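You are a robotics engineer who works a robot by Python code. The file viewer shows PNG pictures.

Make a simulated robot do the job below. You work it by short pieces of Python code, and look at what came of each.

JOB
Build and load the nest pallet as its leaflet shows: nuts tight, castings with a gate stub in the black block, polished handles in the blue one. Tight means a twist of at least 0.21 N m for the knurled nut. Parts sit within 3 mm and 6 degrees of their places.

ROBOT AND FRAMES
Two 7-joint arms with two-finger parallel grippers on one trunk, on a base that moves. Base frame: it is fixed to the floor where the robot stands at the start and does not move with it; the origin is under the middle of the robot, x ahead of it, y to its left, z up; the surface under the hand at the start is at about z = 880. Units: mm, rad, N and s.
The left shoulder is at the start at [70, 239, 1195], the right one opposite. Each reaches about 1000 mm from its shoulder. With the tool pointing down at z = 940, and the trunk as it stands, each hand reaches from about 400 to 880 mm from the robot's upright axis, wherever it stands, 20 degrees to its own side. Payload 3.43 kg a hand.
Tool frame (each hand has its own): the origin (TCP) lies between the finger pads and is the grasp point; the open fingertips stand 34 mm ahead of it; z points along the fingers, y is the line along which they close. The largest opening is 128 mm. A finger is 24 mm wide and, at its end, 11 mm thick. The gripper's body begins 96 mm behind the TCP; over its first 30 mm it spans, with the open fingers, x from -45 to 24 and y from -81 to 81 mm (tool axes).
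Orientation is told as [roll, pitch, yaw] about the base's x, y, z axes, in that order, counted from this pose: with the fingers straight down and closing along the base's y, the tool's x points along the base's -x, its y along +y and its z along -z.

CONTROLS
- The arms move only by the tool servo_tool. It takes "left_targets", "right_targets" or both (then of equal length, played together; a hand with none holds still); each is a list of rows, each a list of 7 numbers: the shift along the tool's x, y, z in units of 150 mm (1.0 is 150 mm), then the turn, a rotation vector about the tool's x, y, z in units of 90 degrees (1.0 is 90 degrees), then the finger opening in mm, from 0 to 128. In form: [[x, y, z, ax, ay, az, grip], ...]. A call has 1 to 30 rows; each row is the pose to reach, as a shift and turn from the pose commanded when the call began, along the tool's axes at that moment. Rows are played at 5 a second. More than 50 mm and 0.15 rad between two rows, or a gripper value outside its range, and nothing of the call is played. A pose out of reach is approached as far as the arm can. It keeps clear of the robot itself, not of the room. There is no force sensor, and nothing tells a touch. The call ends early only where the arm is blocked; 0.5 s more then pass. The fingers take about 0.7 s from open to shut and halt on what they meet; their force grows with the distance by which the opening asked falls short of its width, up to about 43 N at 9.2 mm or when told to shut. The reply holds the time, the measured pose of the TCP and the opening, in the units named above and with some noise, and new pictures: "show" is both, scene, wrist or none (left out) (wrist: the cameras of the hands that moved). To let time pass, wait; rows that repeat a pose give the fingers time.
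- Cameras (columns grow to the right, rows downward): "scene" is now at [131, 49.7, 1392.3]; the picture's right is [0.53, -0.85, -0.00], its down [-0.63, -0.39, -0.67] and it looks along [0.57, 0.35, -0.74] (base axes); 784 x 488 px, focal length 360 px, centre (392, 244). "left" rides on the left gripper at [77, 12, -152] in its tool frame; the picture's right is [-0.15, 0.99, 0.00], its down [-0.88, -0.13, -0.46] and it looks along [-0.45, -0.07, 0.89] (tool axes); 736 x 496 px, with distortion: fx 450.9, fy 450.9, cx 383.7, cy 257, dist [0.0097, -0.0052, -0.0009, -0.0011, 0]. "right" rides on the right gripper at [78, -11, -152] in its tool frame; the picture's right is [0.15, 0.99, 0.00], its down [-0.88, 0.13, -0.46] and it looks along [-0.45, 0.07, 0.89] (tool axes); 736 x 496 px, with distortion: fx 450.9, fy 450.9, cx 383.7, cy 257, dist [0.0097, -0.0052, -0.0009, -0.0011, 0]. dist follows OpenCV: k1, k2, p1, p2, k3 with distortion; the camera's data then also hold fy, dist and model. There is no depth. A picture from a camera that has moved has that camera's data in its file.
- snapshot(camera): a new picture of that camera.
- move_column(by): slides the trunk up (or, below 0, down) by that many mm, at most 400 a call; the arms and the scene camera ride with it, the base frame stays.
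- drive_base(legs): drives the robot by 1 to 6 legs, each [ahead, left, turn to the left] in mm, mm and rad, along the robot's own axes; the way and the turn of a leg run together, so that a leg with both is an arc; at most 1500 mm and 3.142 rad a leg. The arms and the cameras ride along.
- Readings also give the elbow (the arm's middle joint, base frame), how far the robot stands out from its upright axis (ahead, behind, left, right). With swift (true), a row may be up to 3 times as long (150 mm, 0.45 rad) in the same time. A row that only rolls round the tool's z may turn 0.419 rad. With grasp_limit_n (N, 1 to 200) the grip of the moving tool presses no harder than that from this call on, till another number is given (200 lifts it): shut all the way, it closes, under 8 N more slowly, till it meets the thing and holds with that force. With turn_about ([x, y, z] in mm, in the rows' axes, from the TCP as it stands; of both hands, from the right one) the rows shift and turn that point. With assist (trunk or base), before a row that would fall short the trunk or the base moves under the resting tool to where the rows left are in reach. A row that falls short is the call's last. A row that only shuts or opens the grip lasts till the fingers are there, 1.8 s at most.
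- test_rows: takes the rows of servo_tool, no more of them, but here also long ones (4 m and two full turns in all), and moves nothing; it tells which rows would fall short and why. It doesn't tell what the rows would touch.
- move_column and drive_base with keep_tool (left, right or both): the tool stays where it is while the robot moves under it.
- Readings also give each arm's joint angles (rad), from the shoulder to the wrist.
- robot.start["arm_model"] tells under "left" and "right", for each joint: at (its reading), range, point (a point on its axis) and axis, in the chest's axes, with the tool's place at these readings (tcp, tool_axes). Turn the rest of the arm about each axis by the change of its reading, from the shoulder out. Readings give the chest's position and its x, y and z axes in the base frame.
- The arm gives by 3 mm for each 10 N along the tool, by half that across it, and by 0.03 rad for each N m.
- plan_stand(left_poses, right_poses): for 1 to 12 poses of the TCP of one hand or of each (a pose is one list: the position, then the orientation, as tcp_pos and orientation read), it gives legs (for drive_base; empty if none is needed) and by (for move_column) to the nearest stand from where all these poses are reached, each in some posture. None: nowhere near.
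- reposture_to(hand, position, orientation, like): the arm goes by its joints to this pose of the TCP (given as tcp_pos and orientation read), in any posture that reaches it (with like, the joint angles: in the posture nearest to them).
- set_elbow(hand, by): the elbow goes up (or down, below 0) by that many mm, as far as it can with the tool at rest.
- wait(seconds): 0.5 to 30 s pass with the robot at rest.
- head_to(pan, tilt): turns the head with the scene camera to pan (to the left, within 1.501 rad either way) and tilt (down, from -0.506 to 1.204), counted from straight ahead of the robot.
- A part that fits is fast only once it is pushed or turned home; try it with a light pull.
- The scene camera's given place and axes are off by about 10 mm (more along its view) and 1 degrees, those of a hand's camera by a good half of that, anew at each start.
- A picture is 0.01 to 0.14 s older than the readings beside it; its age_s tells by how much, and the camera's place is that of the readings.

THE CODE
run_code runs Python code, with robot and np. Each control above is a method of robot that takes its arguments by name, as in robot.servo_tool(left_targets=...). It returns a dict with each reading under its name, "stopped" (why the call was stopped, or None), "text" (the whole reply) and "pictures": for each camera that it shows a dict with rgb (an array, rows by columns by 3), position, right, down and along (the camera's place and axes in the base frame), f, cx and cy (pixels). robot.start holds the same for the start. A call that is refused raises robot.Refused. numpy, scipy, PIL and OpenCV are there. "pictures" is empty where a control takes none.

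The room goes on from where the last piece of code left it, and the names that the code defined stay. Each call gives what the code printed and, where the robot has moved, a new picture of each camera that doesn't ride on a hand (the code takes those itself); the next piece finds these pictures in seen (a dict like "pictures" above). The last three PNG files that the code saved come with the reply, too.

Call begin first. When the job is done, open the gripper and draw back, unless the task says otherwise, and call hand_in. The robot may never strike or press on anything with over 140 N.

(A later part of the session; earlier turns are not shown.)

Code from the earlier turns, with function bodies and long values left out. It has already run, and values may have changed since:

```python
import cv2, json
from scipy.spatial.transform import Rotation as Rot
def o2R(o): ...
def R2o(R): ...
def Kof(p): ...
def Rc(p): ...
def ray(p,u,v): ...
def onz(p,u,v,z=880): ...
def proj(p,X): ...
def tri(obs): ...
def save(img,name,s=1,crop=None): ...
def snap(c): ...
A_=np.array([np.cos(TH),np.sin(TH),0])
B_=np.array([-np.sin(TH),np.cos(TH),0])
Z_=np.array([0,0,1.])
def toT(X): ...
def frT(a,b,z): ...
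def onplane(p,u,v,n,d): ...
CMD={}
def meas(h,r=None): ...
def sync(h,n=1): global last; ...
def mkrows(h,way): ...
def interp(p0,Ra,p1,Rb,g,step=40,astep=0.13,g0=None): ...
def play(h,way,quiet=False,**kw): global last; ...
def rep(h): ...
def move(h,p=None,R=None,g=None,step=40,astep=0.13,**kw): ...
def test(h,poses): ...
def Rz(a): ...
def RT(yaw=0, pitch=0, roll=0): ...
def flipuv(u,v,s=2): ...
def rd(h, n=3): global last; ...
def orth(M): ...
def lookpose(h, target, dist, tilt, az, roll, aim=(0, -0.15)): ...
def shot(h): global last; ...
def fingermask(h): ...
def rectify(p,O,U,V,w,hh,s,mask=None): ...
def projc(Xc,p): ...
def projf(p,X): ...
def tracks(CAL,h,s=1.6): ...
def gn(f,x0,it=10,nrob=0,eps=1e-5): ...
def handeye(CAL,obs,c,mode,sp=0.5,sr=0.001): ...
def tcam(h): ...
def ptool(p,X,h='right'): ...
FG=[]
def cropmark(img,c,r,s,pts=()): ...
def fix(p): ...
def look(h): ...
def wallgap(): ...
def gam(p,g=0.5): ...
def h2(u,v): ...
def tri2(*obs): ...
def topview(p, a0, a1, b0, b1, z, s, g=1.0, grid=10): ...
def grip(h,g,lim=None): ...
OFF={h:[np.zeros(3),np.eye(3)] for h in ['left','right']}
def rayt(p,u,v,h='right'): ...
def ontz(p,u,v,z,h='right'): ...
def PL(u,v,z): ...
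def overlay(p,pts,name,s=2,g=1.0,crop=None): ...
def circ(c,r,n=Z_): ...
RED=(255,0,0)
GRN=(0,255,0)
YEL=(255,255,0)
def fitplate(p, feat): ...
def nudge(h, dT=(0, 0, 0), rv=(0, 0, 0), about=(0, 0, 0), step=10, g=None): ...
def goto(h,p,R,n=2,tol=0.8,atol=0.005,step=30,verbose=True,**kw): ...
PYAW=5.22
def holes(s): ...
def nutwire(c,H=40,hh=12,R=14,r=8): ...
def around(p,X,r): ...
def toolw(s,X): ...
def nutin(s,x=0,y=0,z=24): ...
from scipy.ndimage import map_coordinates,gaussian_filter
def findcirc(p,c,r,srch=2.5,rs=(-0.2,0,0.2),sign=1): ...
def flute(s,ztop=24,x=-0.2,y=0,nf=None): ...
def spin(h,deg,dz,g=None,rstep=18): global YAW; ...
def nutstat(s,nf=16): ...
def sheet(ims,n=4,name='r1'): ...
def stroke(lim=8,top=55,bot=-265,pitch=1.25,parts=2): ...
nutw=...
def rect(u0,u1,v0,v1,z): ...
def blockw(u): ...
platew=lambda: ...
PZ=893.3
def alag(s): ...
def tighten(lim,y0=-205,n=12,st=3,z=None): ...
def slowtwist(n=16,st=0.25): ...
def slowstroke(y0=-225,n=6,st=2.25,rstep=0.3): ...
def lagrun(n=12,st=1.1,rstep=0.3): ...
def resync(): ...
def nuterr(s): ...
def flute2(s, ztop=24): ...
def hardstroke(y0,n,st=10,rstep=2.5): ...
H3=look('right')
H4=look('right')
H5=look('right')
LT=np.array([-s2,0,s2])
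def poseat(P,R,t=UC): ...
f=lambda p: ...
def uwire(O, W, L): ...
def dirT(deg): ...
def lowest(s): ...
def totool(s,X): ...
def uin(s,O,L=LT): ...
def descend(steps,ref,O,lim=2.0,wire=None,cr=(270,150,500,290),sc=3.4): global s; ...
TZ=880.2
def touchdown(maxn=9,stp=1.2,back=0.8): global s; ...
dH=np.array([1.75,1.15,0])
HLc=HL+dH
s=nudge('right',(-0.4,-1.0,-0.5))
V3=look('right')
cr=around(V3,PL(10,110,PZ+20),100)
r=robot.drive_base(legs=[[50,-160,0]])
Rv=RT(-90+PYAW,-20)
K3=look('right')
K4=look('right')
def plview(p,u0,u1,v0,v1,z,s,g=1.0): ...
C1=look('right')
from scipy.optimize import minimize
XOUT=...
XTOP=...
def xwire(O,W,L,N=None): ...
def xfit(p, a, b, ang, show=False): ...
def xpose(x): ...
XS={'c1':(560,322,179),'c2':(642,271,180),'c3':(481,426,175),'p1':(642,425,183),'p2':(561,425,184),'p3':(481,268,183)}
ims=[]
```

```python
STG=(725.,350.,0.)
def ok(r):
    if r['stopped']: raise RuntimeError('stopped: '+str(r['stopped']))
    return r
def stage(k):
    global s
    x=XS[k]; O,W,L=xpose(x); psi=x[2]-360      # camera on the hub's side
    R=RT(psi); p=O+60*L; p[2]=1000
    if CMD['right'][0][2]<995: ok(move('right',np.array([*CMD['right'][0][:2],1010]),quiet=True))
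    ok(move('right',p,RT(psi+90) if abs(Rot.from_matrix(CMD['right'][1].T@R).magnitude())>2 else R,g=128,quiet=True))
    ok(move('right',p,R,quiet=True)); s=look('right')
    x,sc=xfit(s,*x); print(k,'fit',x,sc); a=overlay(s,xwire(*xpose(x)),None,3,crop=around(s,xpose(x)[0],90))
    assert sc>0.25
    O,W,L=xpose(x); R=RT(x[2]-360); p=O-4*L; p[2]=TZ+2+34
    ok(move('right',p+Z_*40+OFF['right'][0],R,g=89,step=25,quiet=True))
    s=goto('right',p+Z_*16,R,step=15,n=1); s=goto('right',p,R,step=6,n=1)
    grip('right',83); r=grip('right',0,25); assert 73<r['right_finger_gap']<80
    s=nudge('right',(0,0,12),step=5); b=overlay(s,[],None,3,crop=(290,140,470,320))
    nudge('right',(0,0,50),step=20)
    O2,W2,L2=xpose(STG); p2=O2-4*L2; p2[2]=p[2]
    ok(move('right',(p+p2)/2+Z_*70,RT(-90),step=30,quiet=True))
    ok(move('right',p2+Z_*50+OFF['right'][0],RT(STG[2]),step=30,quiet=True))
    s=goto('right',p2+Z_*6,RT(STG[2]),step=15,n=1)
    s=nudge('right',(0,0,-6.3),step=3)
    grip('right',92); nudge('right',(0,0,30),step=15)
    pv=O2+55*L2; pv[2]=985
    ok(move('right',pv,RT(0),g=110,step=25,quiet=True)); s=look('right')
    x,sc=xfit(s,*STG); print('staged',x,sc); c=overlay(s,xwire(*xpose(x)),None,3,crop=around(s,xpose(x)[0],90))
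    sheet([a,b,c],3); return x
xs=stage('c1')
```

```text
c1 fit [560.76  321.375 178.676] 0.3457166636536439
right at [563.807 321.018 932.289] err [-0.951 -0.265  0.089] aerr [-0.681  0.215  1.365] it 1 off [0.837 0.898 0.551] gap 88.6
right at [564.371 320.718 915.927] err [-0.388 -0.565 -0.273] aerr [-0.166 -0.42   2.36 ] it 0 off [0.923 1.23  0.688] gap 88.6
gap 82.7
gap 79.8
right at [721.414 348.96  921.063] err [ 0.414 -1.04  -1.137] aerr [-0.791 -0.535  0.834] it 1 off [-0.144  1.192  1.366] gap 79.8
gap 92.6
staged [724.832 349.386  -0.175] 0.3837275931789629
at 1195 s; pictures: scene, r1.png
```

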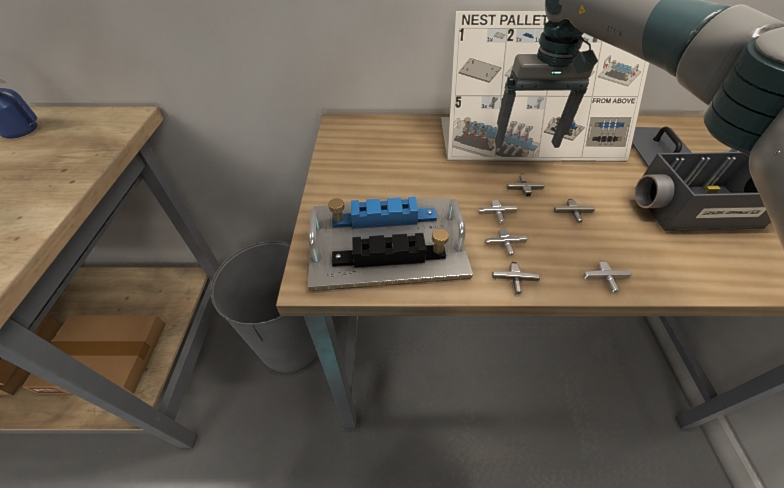

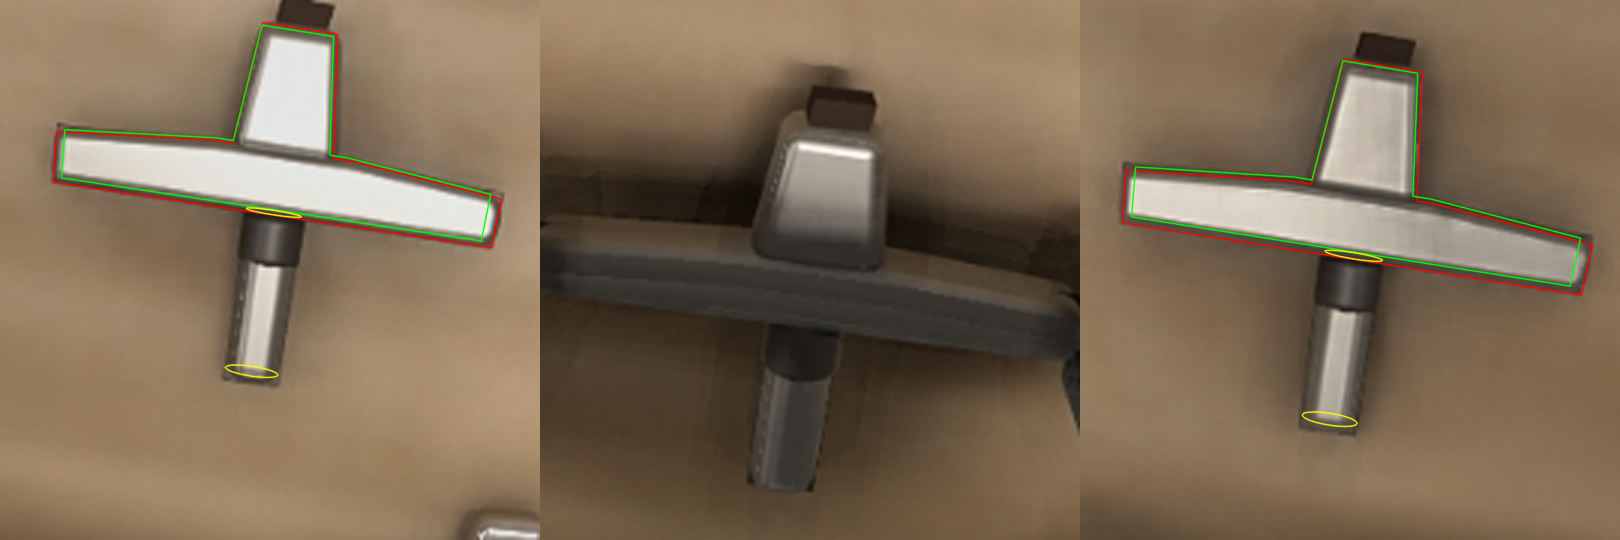

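```python
def toolview(p,x,y0,y1,z0,z1,s):
    yy,zz=np.meshgrid(y0+np.arange(int((y1-y0)*s))/s,z1-np.arange(int((z1-z0)*s))/s)
    uv=ptool(p,np.stack([x+0*yy,yy,zz],-1).reshape(-1,3)).reshape(yy.shape+(2,)).astype(np.float32)
    im=cv2.remap(gam(p,0.6),uv[...,0],uv[...,1],cv2.INTER_CUBIC)
    for z in range(int(np.ceil(z0/5)*5),z1,5): cv2.putText(im,str(z),(0,int((z1-z)*s)+4),0,0.4,(255,0,0),1); cv2.line(im,(22,int((z1-z)*s)),(32,int((z1-z)*s)),(255,0,0))
    for y in range(int(np.ceil(y0/5)*5),int(y1),5): cv2.putText(im,str(y),(int((y-y0)*s)-10,22),0,0.4,(255,0,0),1); cv2.line(im,(int((y-y0)*s),0),(int((y-y0)*s),10),(255,0,0))
    return im
save(np.hstack([toolview(FG[3],12,-28,28,-50,42,9),toolview(FG[1],12,-62,-30,-50,42,9),toolview(FG[1],12,30,62,-50,42,9)]),'r1')
```

```text
at 1195 s; pictures: r1.png
```

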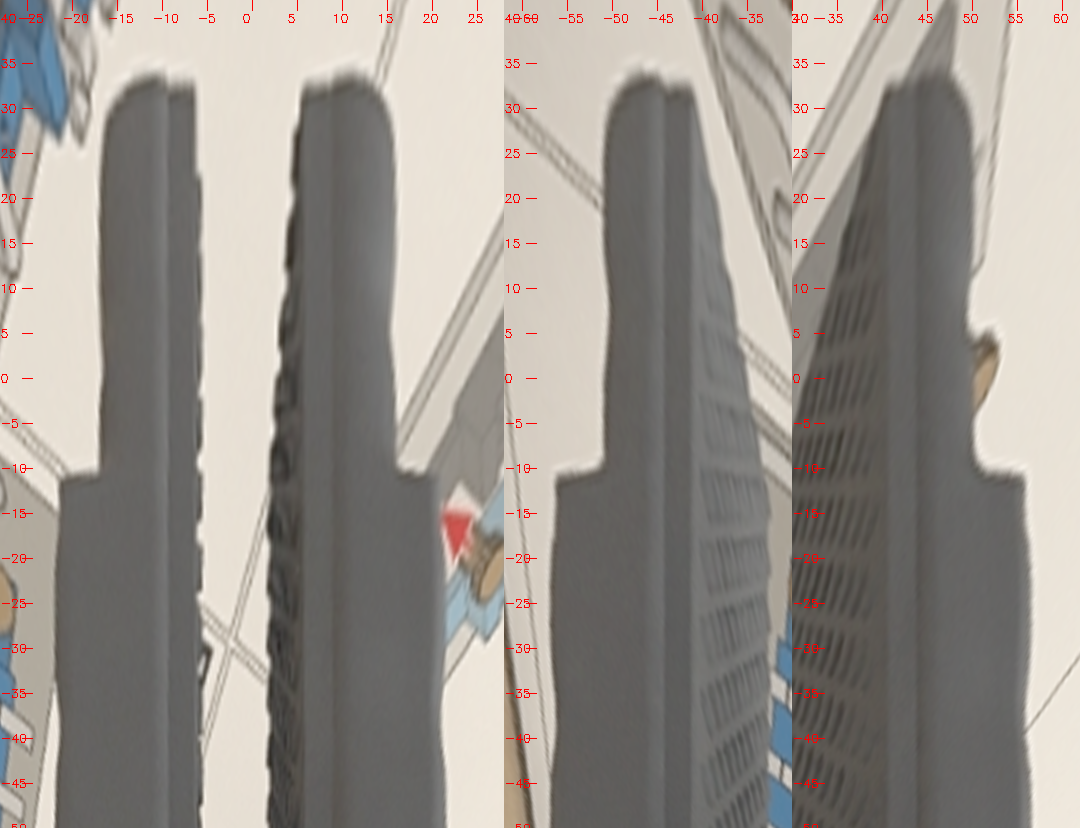

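```python
XOUT[np.abs(XOUT[:,0])==39,0]*=39.5/39; XTOP[np.abs(XTOP[:,0])==39,0]*=39.5/39
XO0=np.array([5.3,0,32.9])
def xin(s,O,L=LT,W=np.array([0,1.,0])): return xwire(toolw(s,O),s['tR']@W,s['tR']@L)
def tiltpick(x):
    global s,XOt,XWt,XLt
    O,W,L=xpose(x); R=RT(x[2],45); p=poseat(O,R,XO0)[0]
    ok(move('right',p+Z_*70-L*10+OFF['right'][0],R,g=94,step=25,quiet=True))
    s=goto('right',p+Z_*22,R,step=15,n=1); a=overlay(s,xwire(O,W,L),None,3.5,crop=(230,70,530,220))
    s=goto('right',p+Z_*3,R,step=8)
    s=touchdown(back=0.7)
    grip('right',85); r=grip('right',0,200); g1=look('right'); print('corner',lowest(g1))
    assert 76<r['right_finger_gap']<81
    XOt=totool(g1,O); XOt[1]=-0.3; XWt=g1['tR'].T@W; XLt=g1['tR'].T@L; print('in hand',XOt,XWt,XLt)
    s=nudge('right',(0,0,15),step=5)
    b=overlay(g1,xin(g1,XOt,XLt,XWt),None,3.5,crop=(230,130,530,280)); c=overlay(s,xin(s,XOt,XLt,XWt),None,3.5,0.7,crop=(230,130,530,280))
    sheet([a,b,c],1)
tiltpick(xs); print(s['q'])
```

```text
right at [704.764 349.515 934.739] err [-0.551  0.069 -0.473] aerr [-3.547 -6.613 -2.507] it 1 off [0.438 1.144 1.778] gap 94.3
right at [706.115 349.731 915.943] err [ 0.799  0.286 -0.268] aerr [1.409 6.633 6.855] it 2 off [0.294 1.018 1.584] gap 94.3
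[(np.float64(882.16), np.float64(-1.19)), (np.float64(882.0), np.float64(-0.14)), (np.float64(880.2), np.float64(-0.75)), (np.float64(880.1), np.float64(0.25)), (np.float64(879.74), np.float64(1.0))]
corner 880.9054725471711
gap 85.5
gap 79.0
corner 880.8015445509712
in hand [ 6.362 -0.3   32.115] [ 0.002 -1.    -0.005] [-0.709 -0.005  0.705]
[1.475, 0.906, -1.745, 1.899, -2.485, 1.021, -1.824]
at 1214 s; pictures: scene, r1.png
```

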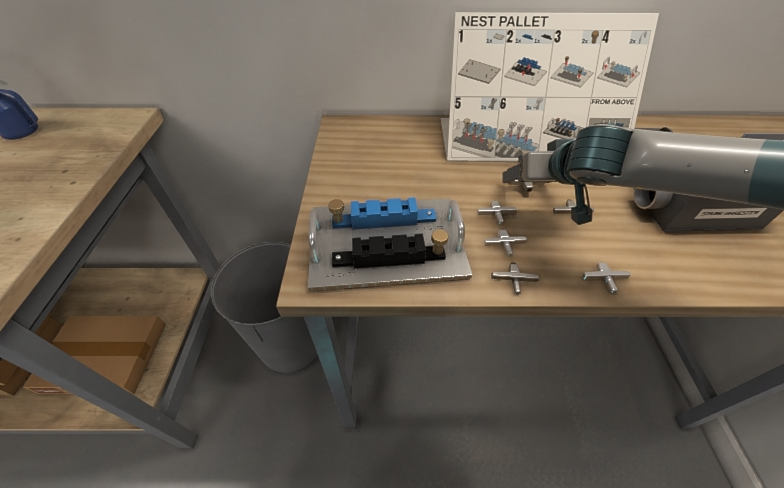

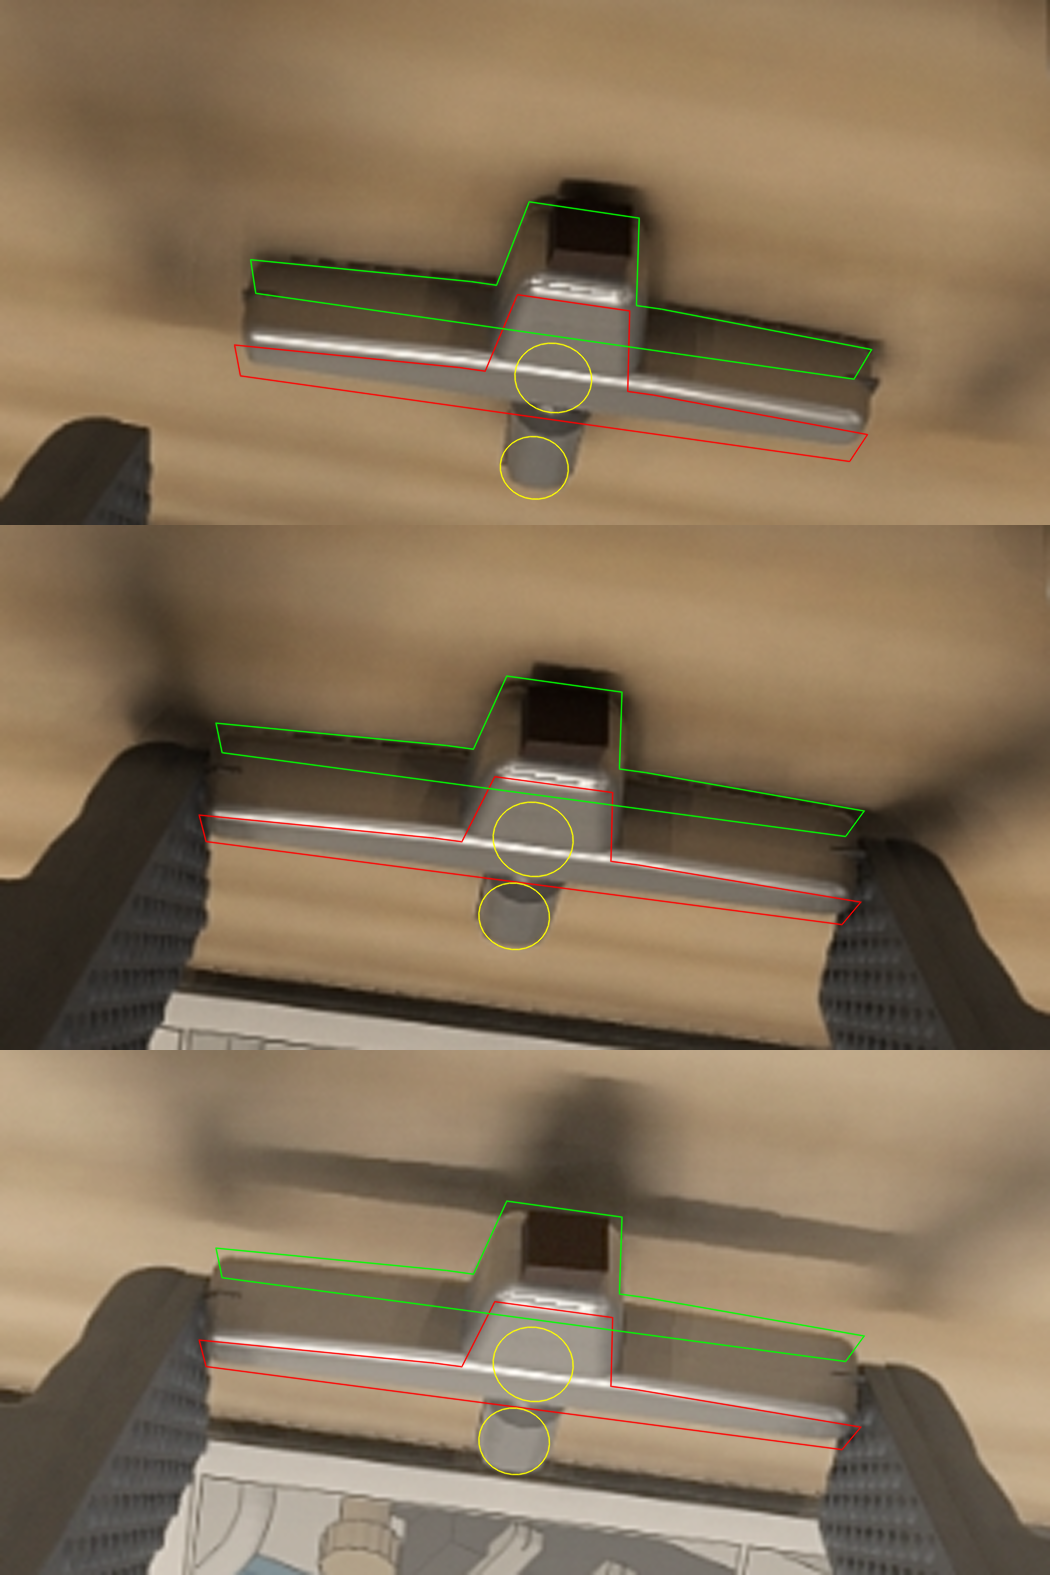

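```python
BZ=929.3
BLK={-47:np.array([0.4,0.0,-0.45]),47:np.array([0.4,-0.2,-0.25])}  # du,dv,dyaw of each block on the plate
def BP(u0,u,v,z,d=None):
    d=BLK[u0] if d is None else d; c,s_=np.cos(np.deg2rad(d[2])),np.sin(np.deg2rad(d[2]))
    return PL(u0+d[0]+c*u-s_*v,d[1]+s_*u+c*v,z)
LANDS=[(-62,-46.75),(-33.25,-6.75),(6.75,33.25),(46.75,62)]
def bwire(u0,d=None):
    out=[]
    for v0,v1 in LANDS: out.append((np.array([BP(u0,u,v,BZ,d) for u,v in [(-20,v0),(20,v0),(20,v1),(-20,v1),(-20,v0)]]),(0,255,255)))
    for v in (-40,0,40):
        for u in (-6,6): out.append((np.array([BP(u0,u,v+w,BZ-6,d) for w in (-6.75,6.75)]),(255,0,255)))
    return out
def placeR(u0):
    # hand orientation that puts the held stem straight down, wing across the block
    R=RT(-90+PYAW+BLK[u0][2],-45); Wt=XWt*np.sign(XWt[1]); Lt=XLt-Wt*(XLt@Wt); Lt/=np.linalg.norm(Lt)
    A=np.stack([Wt,Lt,np.cross(Wt,Lt)],1); B=np.stack([R[:,1],-Z_,np.cross(R[:,1],-Z_)],1); return B@A.T
def hover(u0,v):
    global s,Rx
    Rx=placeR(u0)
    nudge('right',(0,0,90),step=25)
    ok(move('right',frT(640,450,1070),RT(-40,0),astep=0.12,step=30,quiet=True))
    ok(move('right',poseat(BP(u0,0,v,BZ+95),Rx,XOt)[0]+OFF['right'][0],Rx,astep=0.12,step=30,quiet=True))
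    s=goto('right',poseat(BP(u0,0,v,BZ+45),Rx,XOt)[0],Rx,step=15,n=1)
hover(-47,40)
overlay(s,xin(s,XOt,XLt,XWt)+bwire(-47)+bwire(47),'r1',4,0.55,crop=(230,110,620,400))
```

```text
right at [519.935 657.784 992.663] err [-0.041  0.208  0.218] aerr [0.534 0.9   9.879] it 1 off [-0.105  0.601  0.988] gap 79.0
at 1224 s; pictures: scene, r1.png
```

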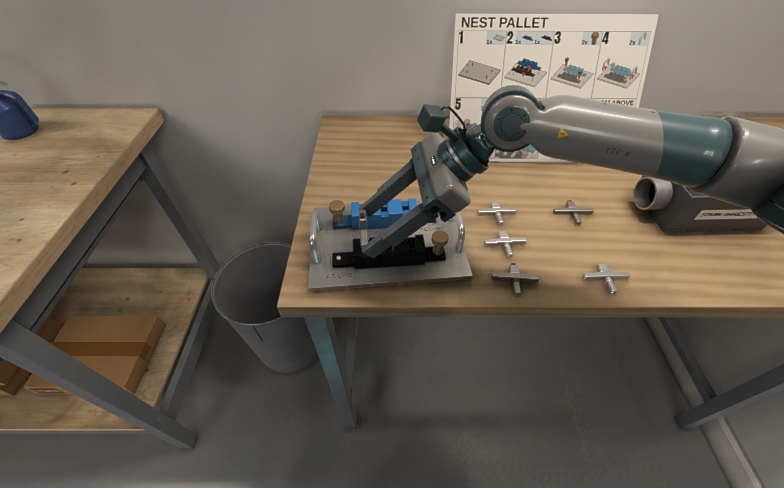

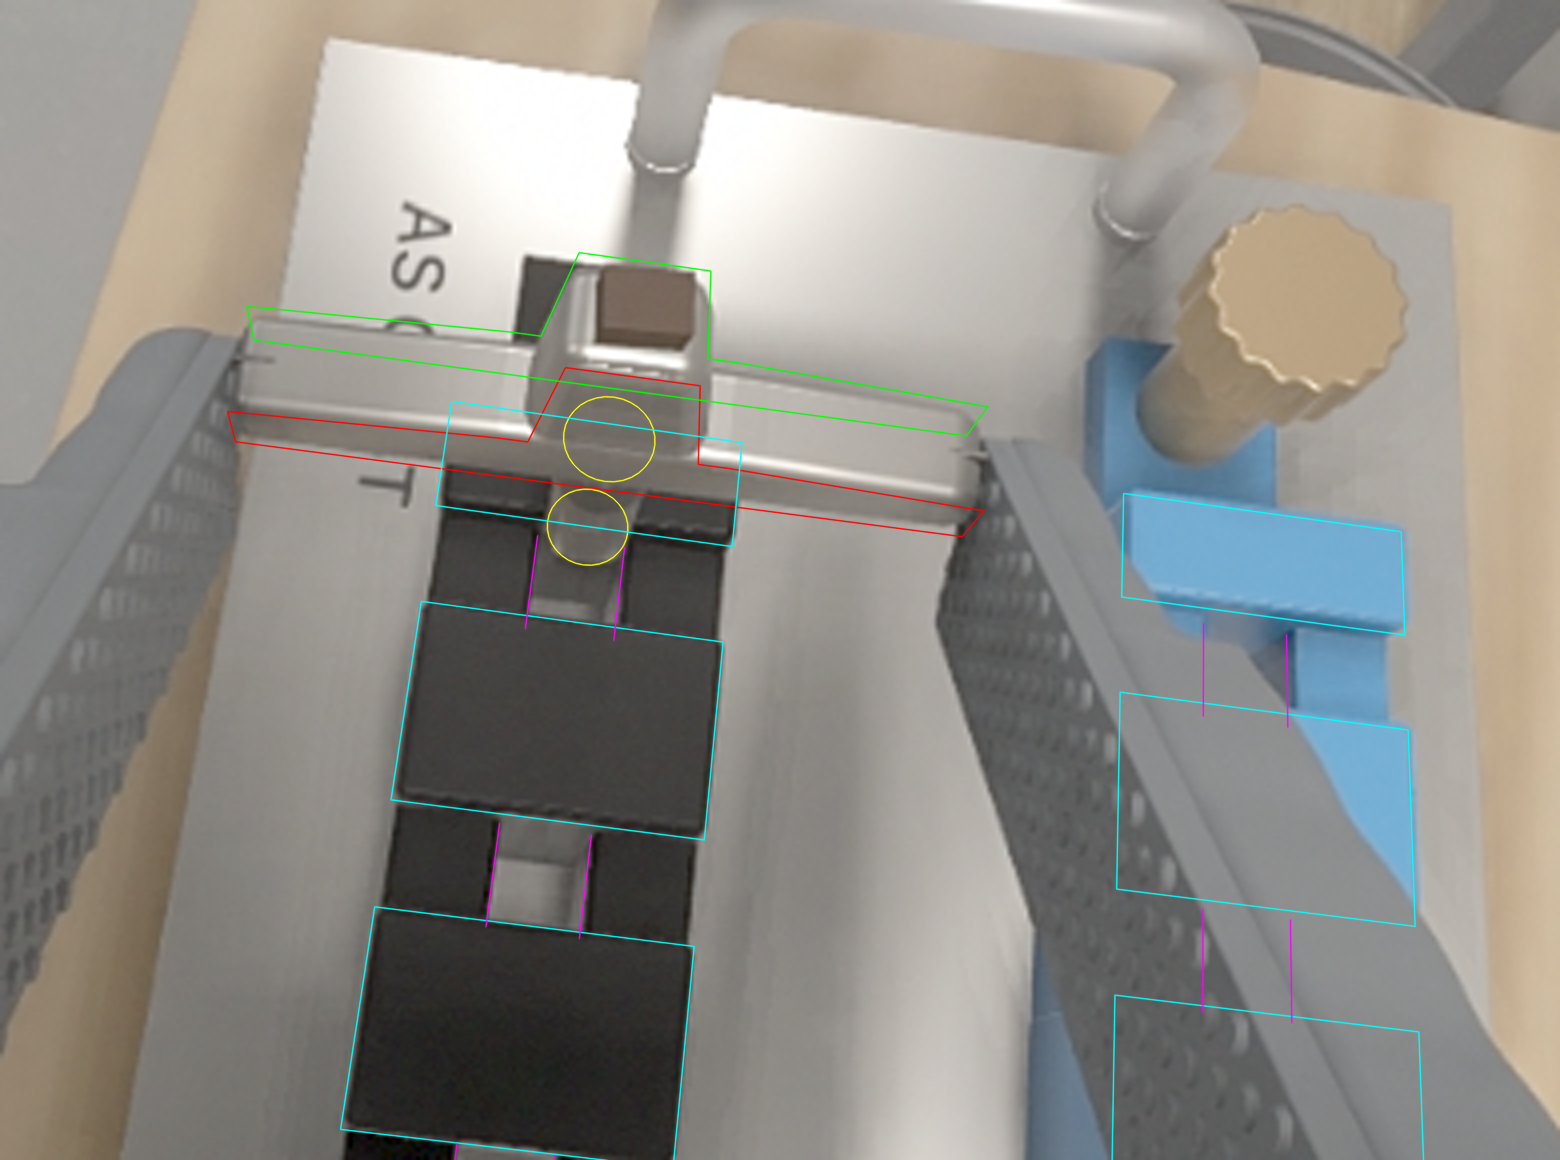

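```python
def occl(s):
    m=np.zeros((496,736),np.uint8)
    g=s['gap']/2
    for sg in (-1,1):
        P=np.array([[x,sg*y,z] for x in (-13,13) for y in (g-1.5,g+17) for z in (35,-90)]); cv2.fillConvexPoly(m,cv2.convexHull(np.int32(ptool(s,P))),1)
    N=np.cross(XWt,XLt)
    for w,l0,l1 in ((41,-11,1),(10,-35,0),(6.5,0,31)):
        P=np.array([XOt+a*w*XWt+l*XLt+n*7*N for a in (-1,1) for l in (l0,l1) for n in (-1,1)]); cv2.fillConvexPoly(m,cv2.convexHull(np.int32(ptool(s,P))),1)
    cv2.fillPoly(m,[np.array([[0,375],[736,445],[736,496],[0,496]])],1)
    return m
def bfit(s,u0,vmax=62):
    g=np.log(gaussian_filter(s['rgb'].astype(float),(0.6,0.6,0))+12); m=occl(s)
    pts=[];nrm=[]
    for v0,v1 in LANDS:
        for v in np.arange(v0+2,v1-1.9,1.5):
            for u in (-19.8,19.8): pts.append((u,v));nrm.append((1,0))
        for u in np.arange(-18,18.1,1.0): pts.append((u,v1-0.2));nrm.append((0,1))
    pts=np.array(pts,float);nrm=np.array(nrm,float)
    eu=PL(1,0,0)-PL(0,0,0); ev=PL(0,1,0)-PL(0,0,0)
    def W(P,d):
        c,s_=np.cos(np.deg2rad(d[2])),np.sin(np.deg2rad(d[2]))
        return PL(u0,0,BZ)+(d[0]+c*P[:,:1]-s_*P[:,1:])*eu+(d[1]+s_*P[:,:1]+c*P[:,1:])*ev
    uv=np.int32(projf(s,W(pts,BLK[u0]))); k=(uv[:,1]>2)&(uv[:,1]<490)&(pts[:,1]<vmax); k[k]=m[uv[k,1],uv[k,0]]==0
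    pts,nrm=pts[k],nrm[k]
    def cost(d):
        a=projf(s,W(pts+0.4*nrm,d));b=projf(s,W(pts-0.4*nrm,d))
        df=sum((map_coordinates(g[...,c],[a[:,1],a[:,0]],order=1)-map_coordinates(g[...,c],[b[:,1],b[:,0]],order=1))**2 for c in (0,2))
        return -(df**0.3).mean()
    d0=BLK[u0]; best=min((cost(d0+[a,b,0]),tuple(d0+[a,b,0])) for a in np.arange(-2,2.1,0.5) for b in np.arange(-2,2.1,0.5))[1]
    r=minimize(lambda d:cost(d)+0.02*(d[2]-d0[2])**2,best,method='Nelder-Mead',options=dict(initial_simplex=np.vstack([best,np.array(best)+np.eye(3)*0.3]),xatol=0.02,fatol=1e-5))
    return r.x,-r.fun,len(pts)
def xerr(s,u0,v,l=0):
    d,sc,n=bfit(s,u0); X=toolw(s,XOt+l*XLt)-BP(u0,0,v,BZ,d); Ww=s['tR']@XWt; Ww*=np.sign(Ww@A_)
    ya=np.rad2deg(np.arctan2(Ww@B_,Ww@A_))-PYAW-d[2]
    return toT(X),ya,d,sc,n
print(xerr(s,-47,40,29))
def align(u0,v,hgt,l,tol=0.35,n=4,bias=(0,0)):
    global s
    for i in range(n+1):
        e,ya,d,sc,k=xerr(s,u0,v,l); e[:2]-=bias; print('err',e,'yaw %.2f'%ya,'blk',d,'%.2f'%sc,k)
        dz=hgt-(e[2]+l)
        if (np.linalg.norm(e[:2])<tol and abs(ya)<0.55 and abs(dz)<1.3) or i==n: break
        assert np.linalg.norm(e[:2])<4
        s=nudge('right',(-e[0]*0.75,-e[1]*0.75,dz if abs(dz)>1.3 else 0),(0,0,-np.deg2rad(ya)*0.5 if abs(ya)>0.35 else 0),about=XOt,step=6)
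    return d
d=align(-47,40,32,29)
overlay(s,xin(s,XOt,XLt,XWt)+bwire(-47,d),'r1',5,0.55,crop=(270,160,500,380))
```

```text
(array([-0.535, -0.251, 16.242]), np.float64(0.6417724109222728), array([ 0.584,  0.452, -0.526]), np.float64(0.7610403827135455), 141)
err [-0.535 -0.251 16.242] yaw 0.64 blk [ 0.584  0.452 -0.526] 0.76 141
err [-0.182 -0.153  3.924] yaw 0.18 blk [ 0.044  0.518 -0.67 ] 0.79 138
at 1225 s; pictures: scene, r1.png
```

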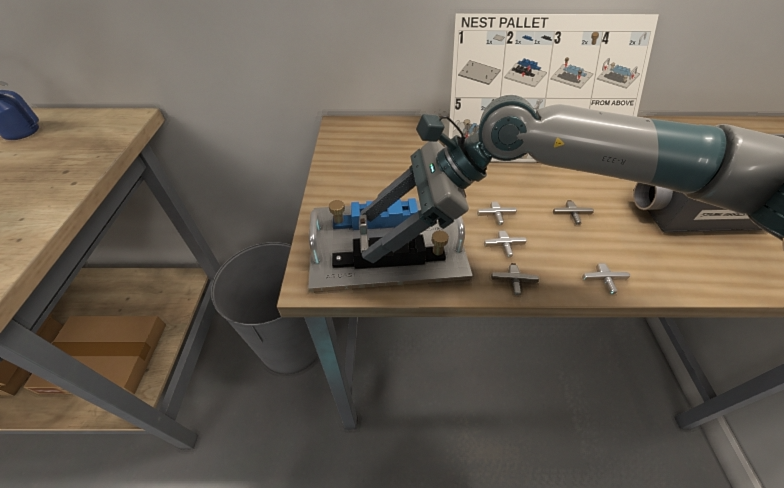

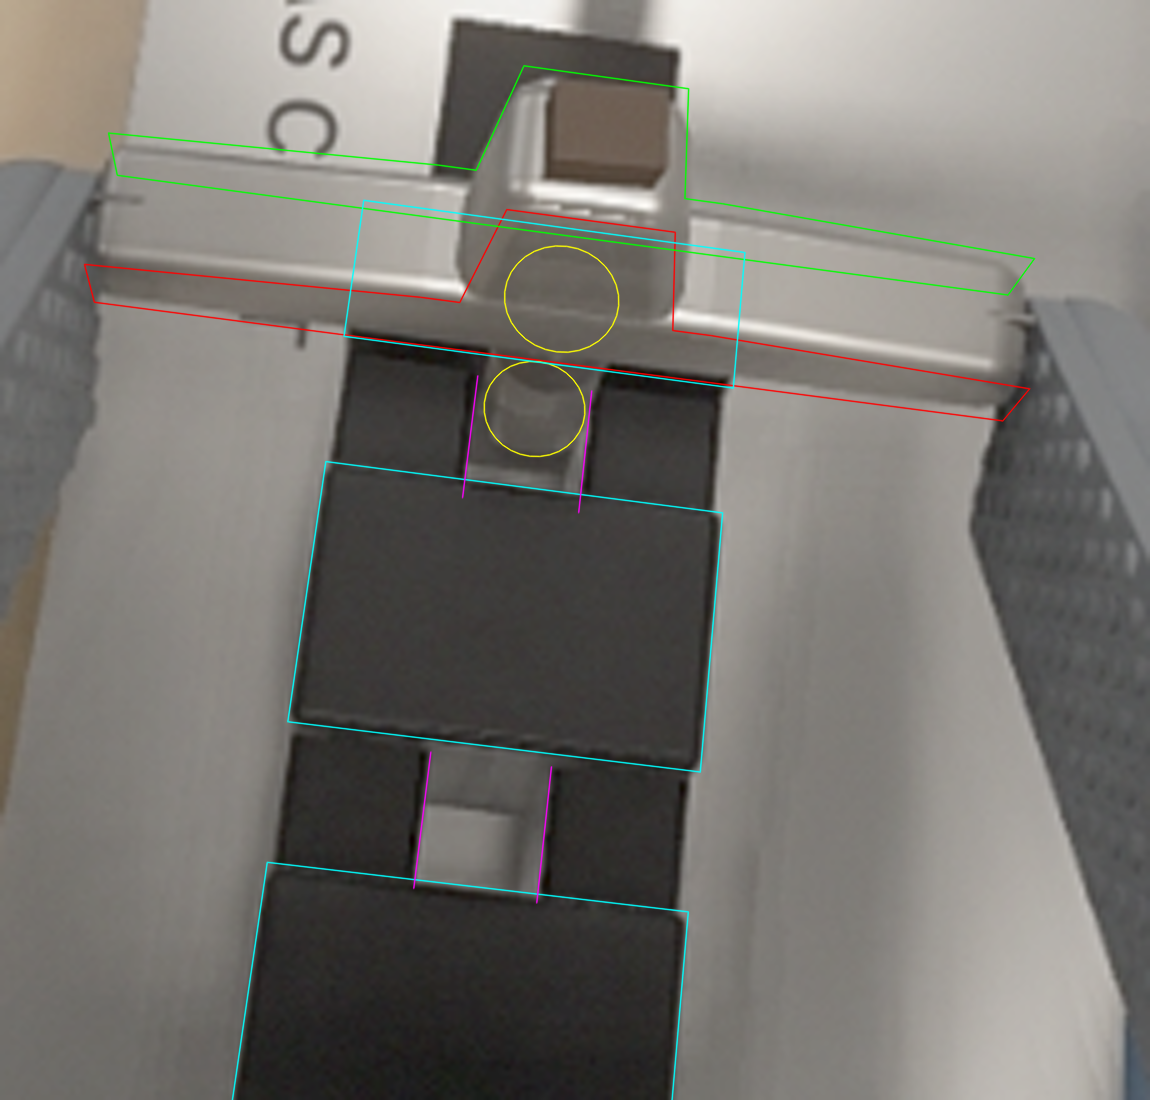

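```python
def insert(u0,v,bias=(0,0)):
    global s
    ims=[]; cr=(270,160,500,330)
    def step(dz,dxy=(0,0)):
        global s
        s=nudge('right',(dxy[0],dxy[1],-dz),step=3); e,ya,d,sc,k=xerr(s,u0,v,0); lag=(s['tp']-CMD['right'][0])[2]
        print('h %.1f'%e[2],'xy',e[:2],'yaw %.2f lag %.2f gap %.1f'%(ya,lag,s['gap'])); return e,lag,d
    e,ya,d,sc,k=xerr(s,u0,v,0); l0=np.mean([(s['tp']-CMD['right'][0])[2],-OFF['right'][0][2]]); print('l0',l0)
    for dz in [3,3,3,3,4,5,5]:
        dz=min(dz,e[2]-3)
        if dz<0.8: break
        c=-(e[:2]-bias)*0.5 if np.linalg.norm(e[:2]-bias)>0.5 else (0,0)
        e,lag,d=step(dz,c)
        if lag>l0+2.2: print('blocked early'); ims.append(overlay(s,xin(s,XOt,XLt,XWt)+bwire(u0,d),None,3.4,0.55,crop=cr)); sheet(ims,2); return False
    d=align(u0,v,2.5,0,n=3,bias=bias); ims.append(overlay(s,xin(s,XOt,XLt,XWt)+bwire(u0,d),None,3.4,0.55,crop=cr))
    for dz in [2]*7:
        e,lag,d=step(dz); ims.append(overlay(s,xin(s,XOt,XLt,XWt)+bwire(u0,d),None,3.4,0.55,crop=cr))
        if lag>l0+2.2: break
    sheet([ims[0]]+ims[-3:],2); return e[2]
print(insert(-47,40,bias=(-0.3,0)))
```

```text
l0 -0.1999671421306708
h 29.4 xy [-0.037 -0.059] yaw 0.18 lag 0.04 gap 79.0
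h 26.0 xy [0.135 0.274] yaw 0.12 lag -0.37 gap 79.0
h 22.8 xy [-0.515  0.083] yaw 0.05 lag -0.59 gap 79.0
h 20.5 xy [-0.496  0.339] yaw 0.07 lag 0.21 gap 79.0
h 15.0 xy [-0.362 -0.231] yaw 0.08 lag -1.35 gap 79.0
h 11.4 xy [-0.243 -0.027] yaw 0.08 lag 0.05 gap 79.0
h 6.7 xy [-0.125  0.105] yaw 0.09 lag 0.35 gap 79.0
err [0.175 0.105 6.693] yaw 0.09 blk [ 0.456  0.624 -0.55 ] 0.88 139
err [ 0.298 -0.094  2.802] yaw 0.17 blk [ 0.874 -0.01  -0.642] 0.88 142
h 0.9 xy [ 0.08  -0.533] yaw 0.12 lag 0.77 gap 79.0
h -2.2 xy [-0.747 -0.385] yaw 0.11 lag -0.36 gap 79.0
h -1.4 xy [-0.569 -0.741] yaw 0.24 lag 2.29 gap 79.0
-1.4231281831866909
at 1238 s; pictures: scene, r1.png
```

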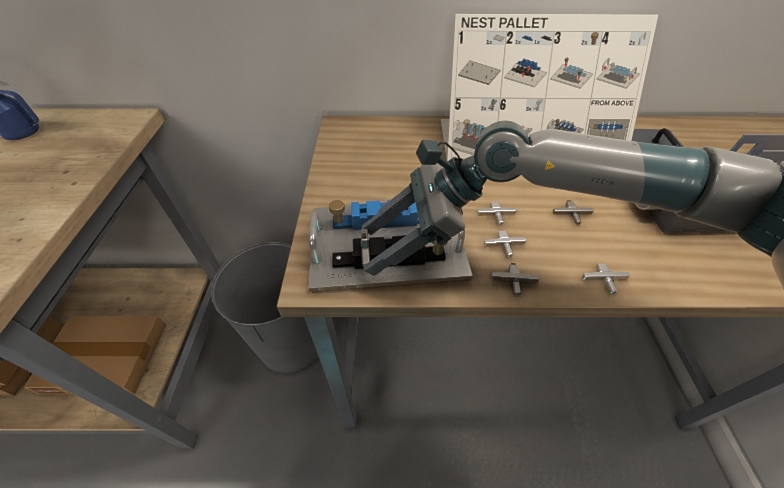

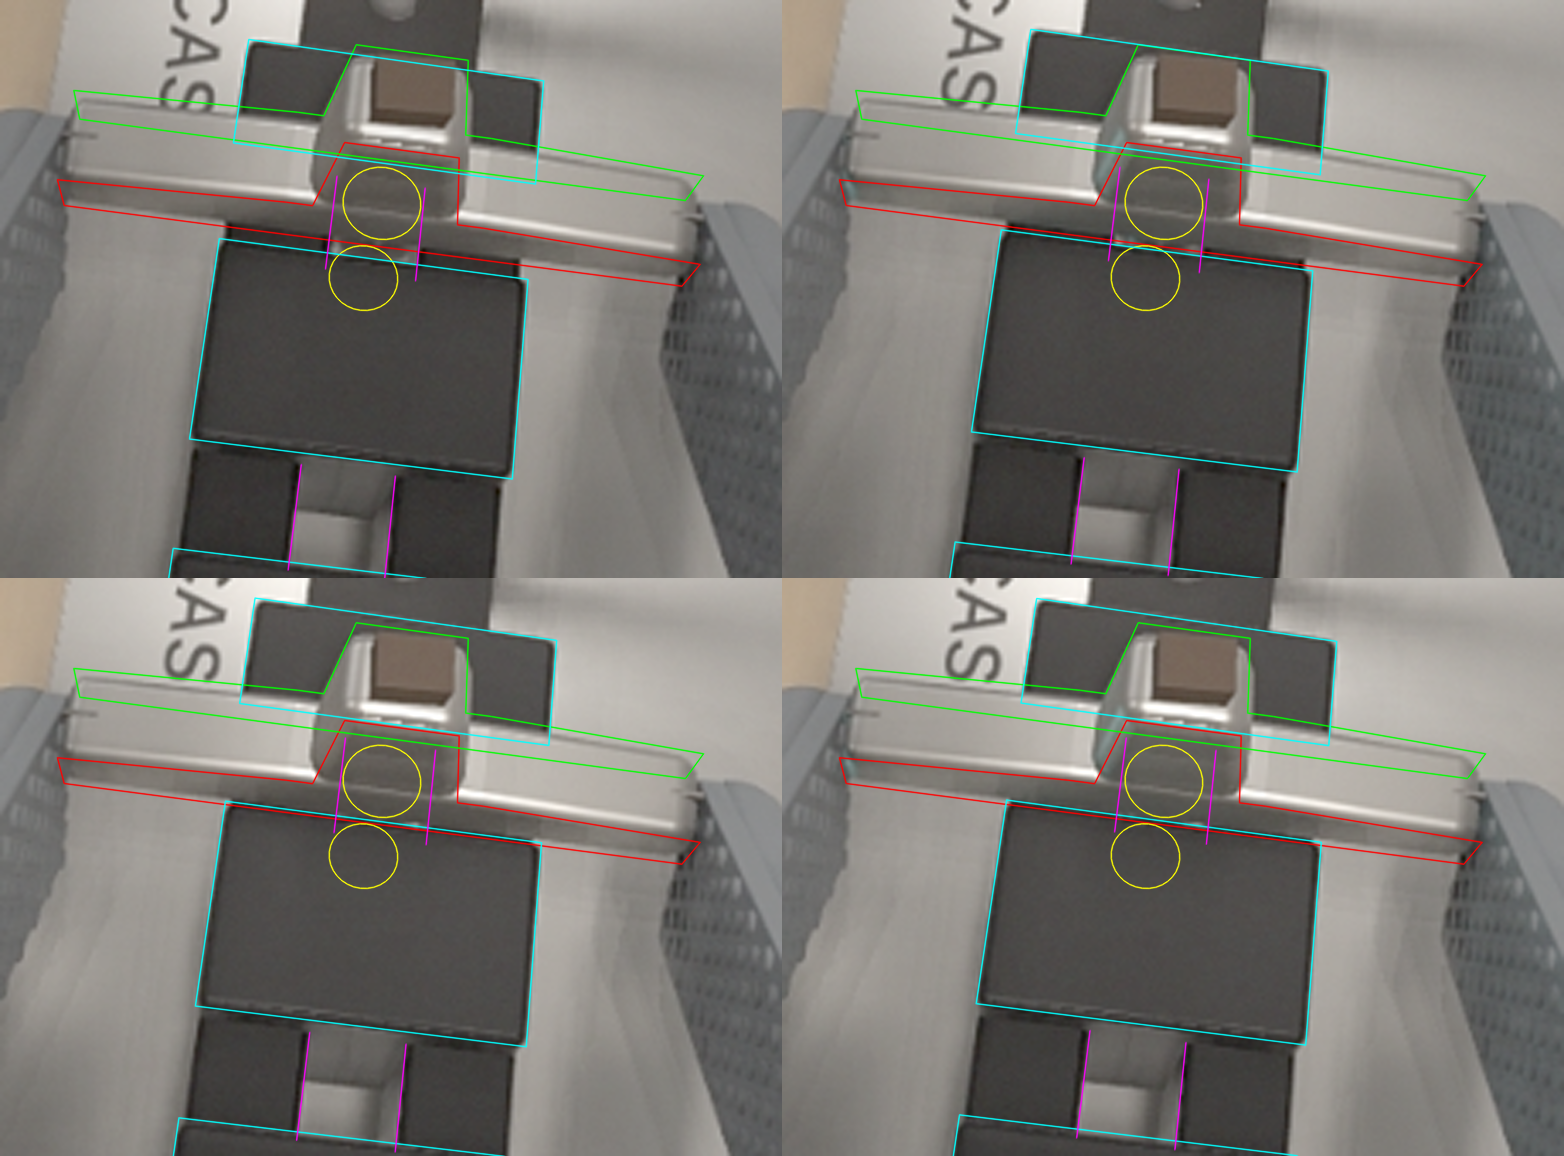

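```python
def stp(u0,v,d):
    global s
    s=nudge('right',d,step=3); e,ya,dd,sc,k=xerr(s,u0,v,0); lag=toT(s['tp']-CMD['right'][0])
    print(d,'h %.1f'%e[2],'xy',e[:2],'yaw %.2f'%ya,'lag',lag); return e,lag,dd
stp(-47,40,(0,0,3.5)); stp(-47,40,(0.2,1.1,0))
ims=[]
for k in range(5):
    e,lag,d=stp(-47,40,(0,0,-1.7)); ims.append(overlay(s,xin(s,XOt,XLt,XWt)+bwire(-47,d),None,3.4,0.55,crop=(270,160,500,330)))
    if lag[2]>2.2: break
sheet(ims[-4:],2)
```

```text
(0, 0, 3.5) h -0.1 xy [-0.077 -0.324] yaw 0.02 lag [-0.118 -0.626  0.277]
(0.2, 1.1, 0) h -0.1 xy [-0.028 -0.364] yaw 0.02 lag [-0.314 -1.676  0.311]
(0, 0, -1.7) h -1.6 xy [-0.254 -0.386] yaw -0.02 lag [ 0.245 -1.379  0.498]
(0, 0, -1.7) h -1.4 xy [-0.137 -0.566] yaw 0.04 lag [ 0.139 -1.071  2.315]
at 1243 s; pictures: scene, r1.png
```

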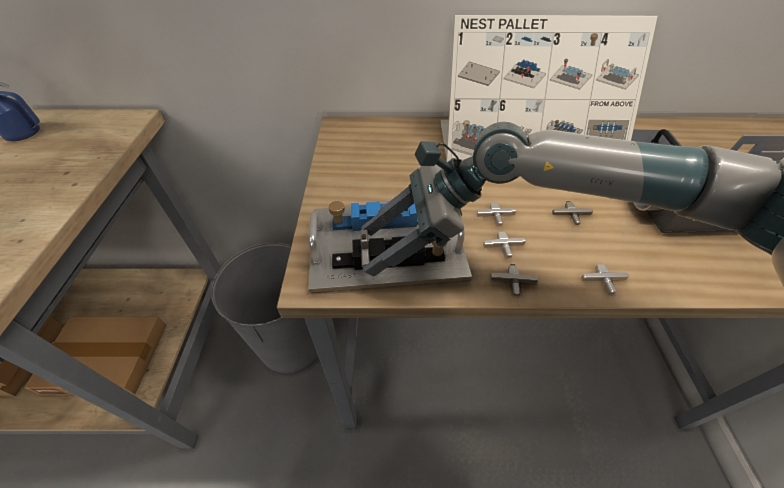

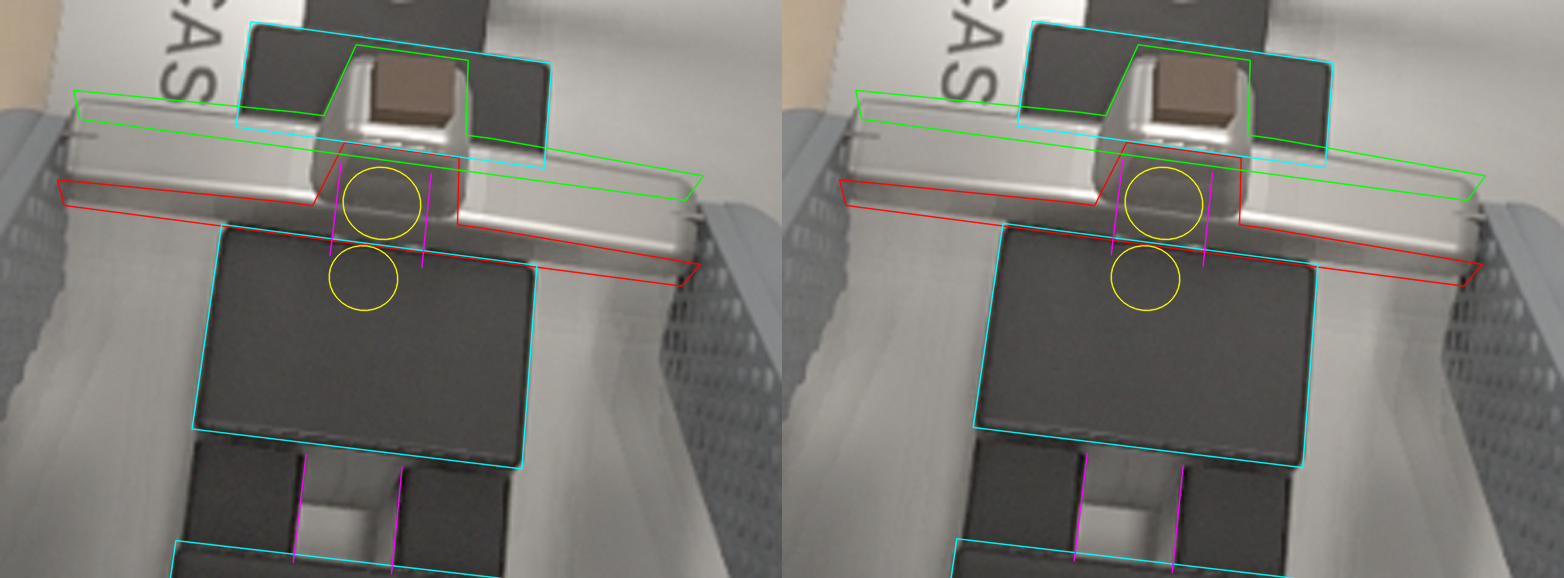

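```python
stp(-47,40,(0,-0.9,2.0))
def release(g=83.5):
    global s
    grip('right',g); s=look('right'); a=s
    p,R,_=CMD['right']; ok(move('right',p-R[:,2]*30+Z_*10,step=4,quiet=True)); s=look('right')
    ok(move('right',CMD['right'][0]+Z_*50,step=20,quiet=True)); return a
a=release()
im1=np.hstack([overlay(a,xin(a,XOt,XLt,XWt),None,3.4,0.55,crop=(270,160,500,330)),overlay(s,[],None,3.4,0.55,crop=(270,100,500,270))]); save(im1,'r1')
ok(move('right',frT(560,640,1060),RT(-40,0),g=128,quiet=True))
pose=(frT(485,670,1000),RT(5,32)); r=test('right',[pose])
if 'every' in r['text']:
    move('right',*pose,step=20); V4=look('right'); c=BP(-47,0,40,BZ-6)
    cr=around(V4,c,80)
    save(np.hstack([overlay(V4,[],None,5,0.55,crop=cr)[::-1,::-1],overlay(V4,xwire(c,dirT(PYAW),-Z_)+bwire(-47),None,5,0.55,crop=cr)[::-1,::-1]]),'r2')
```

```text
(0, -0.9, 2.0) h -1.5 xy [-0.053 -0.507] yaw 0.07 lag [ 0.373 -0.827  0.263]
gap 83.3
every row is in reach
right pos [ 230.2  795.  1001.4] T [ 485.887  670.023 1001.4  ] err [0.827 0.322 1.4  ] aerr [-0.001 -0.001 -0.004] gap 127.8 q [1.772, 0.199, -1.806, 2.244, -2.058, 1.524, -1.122]
at 1255 s; pictures: scene, r1.png, r2.png
```

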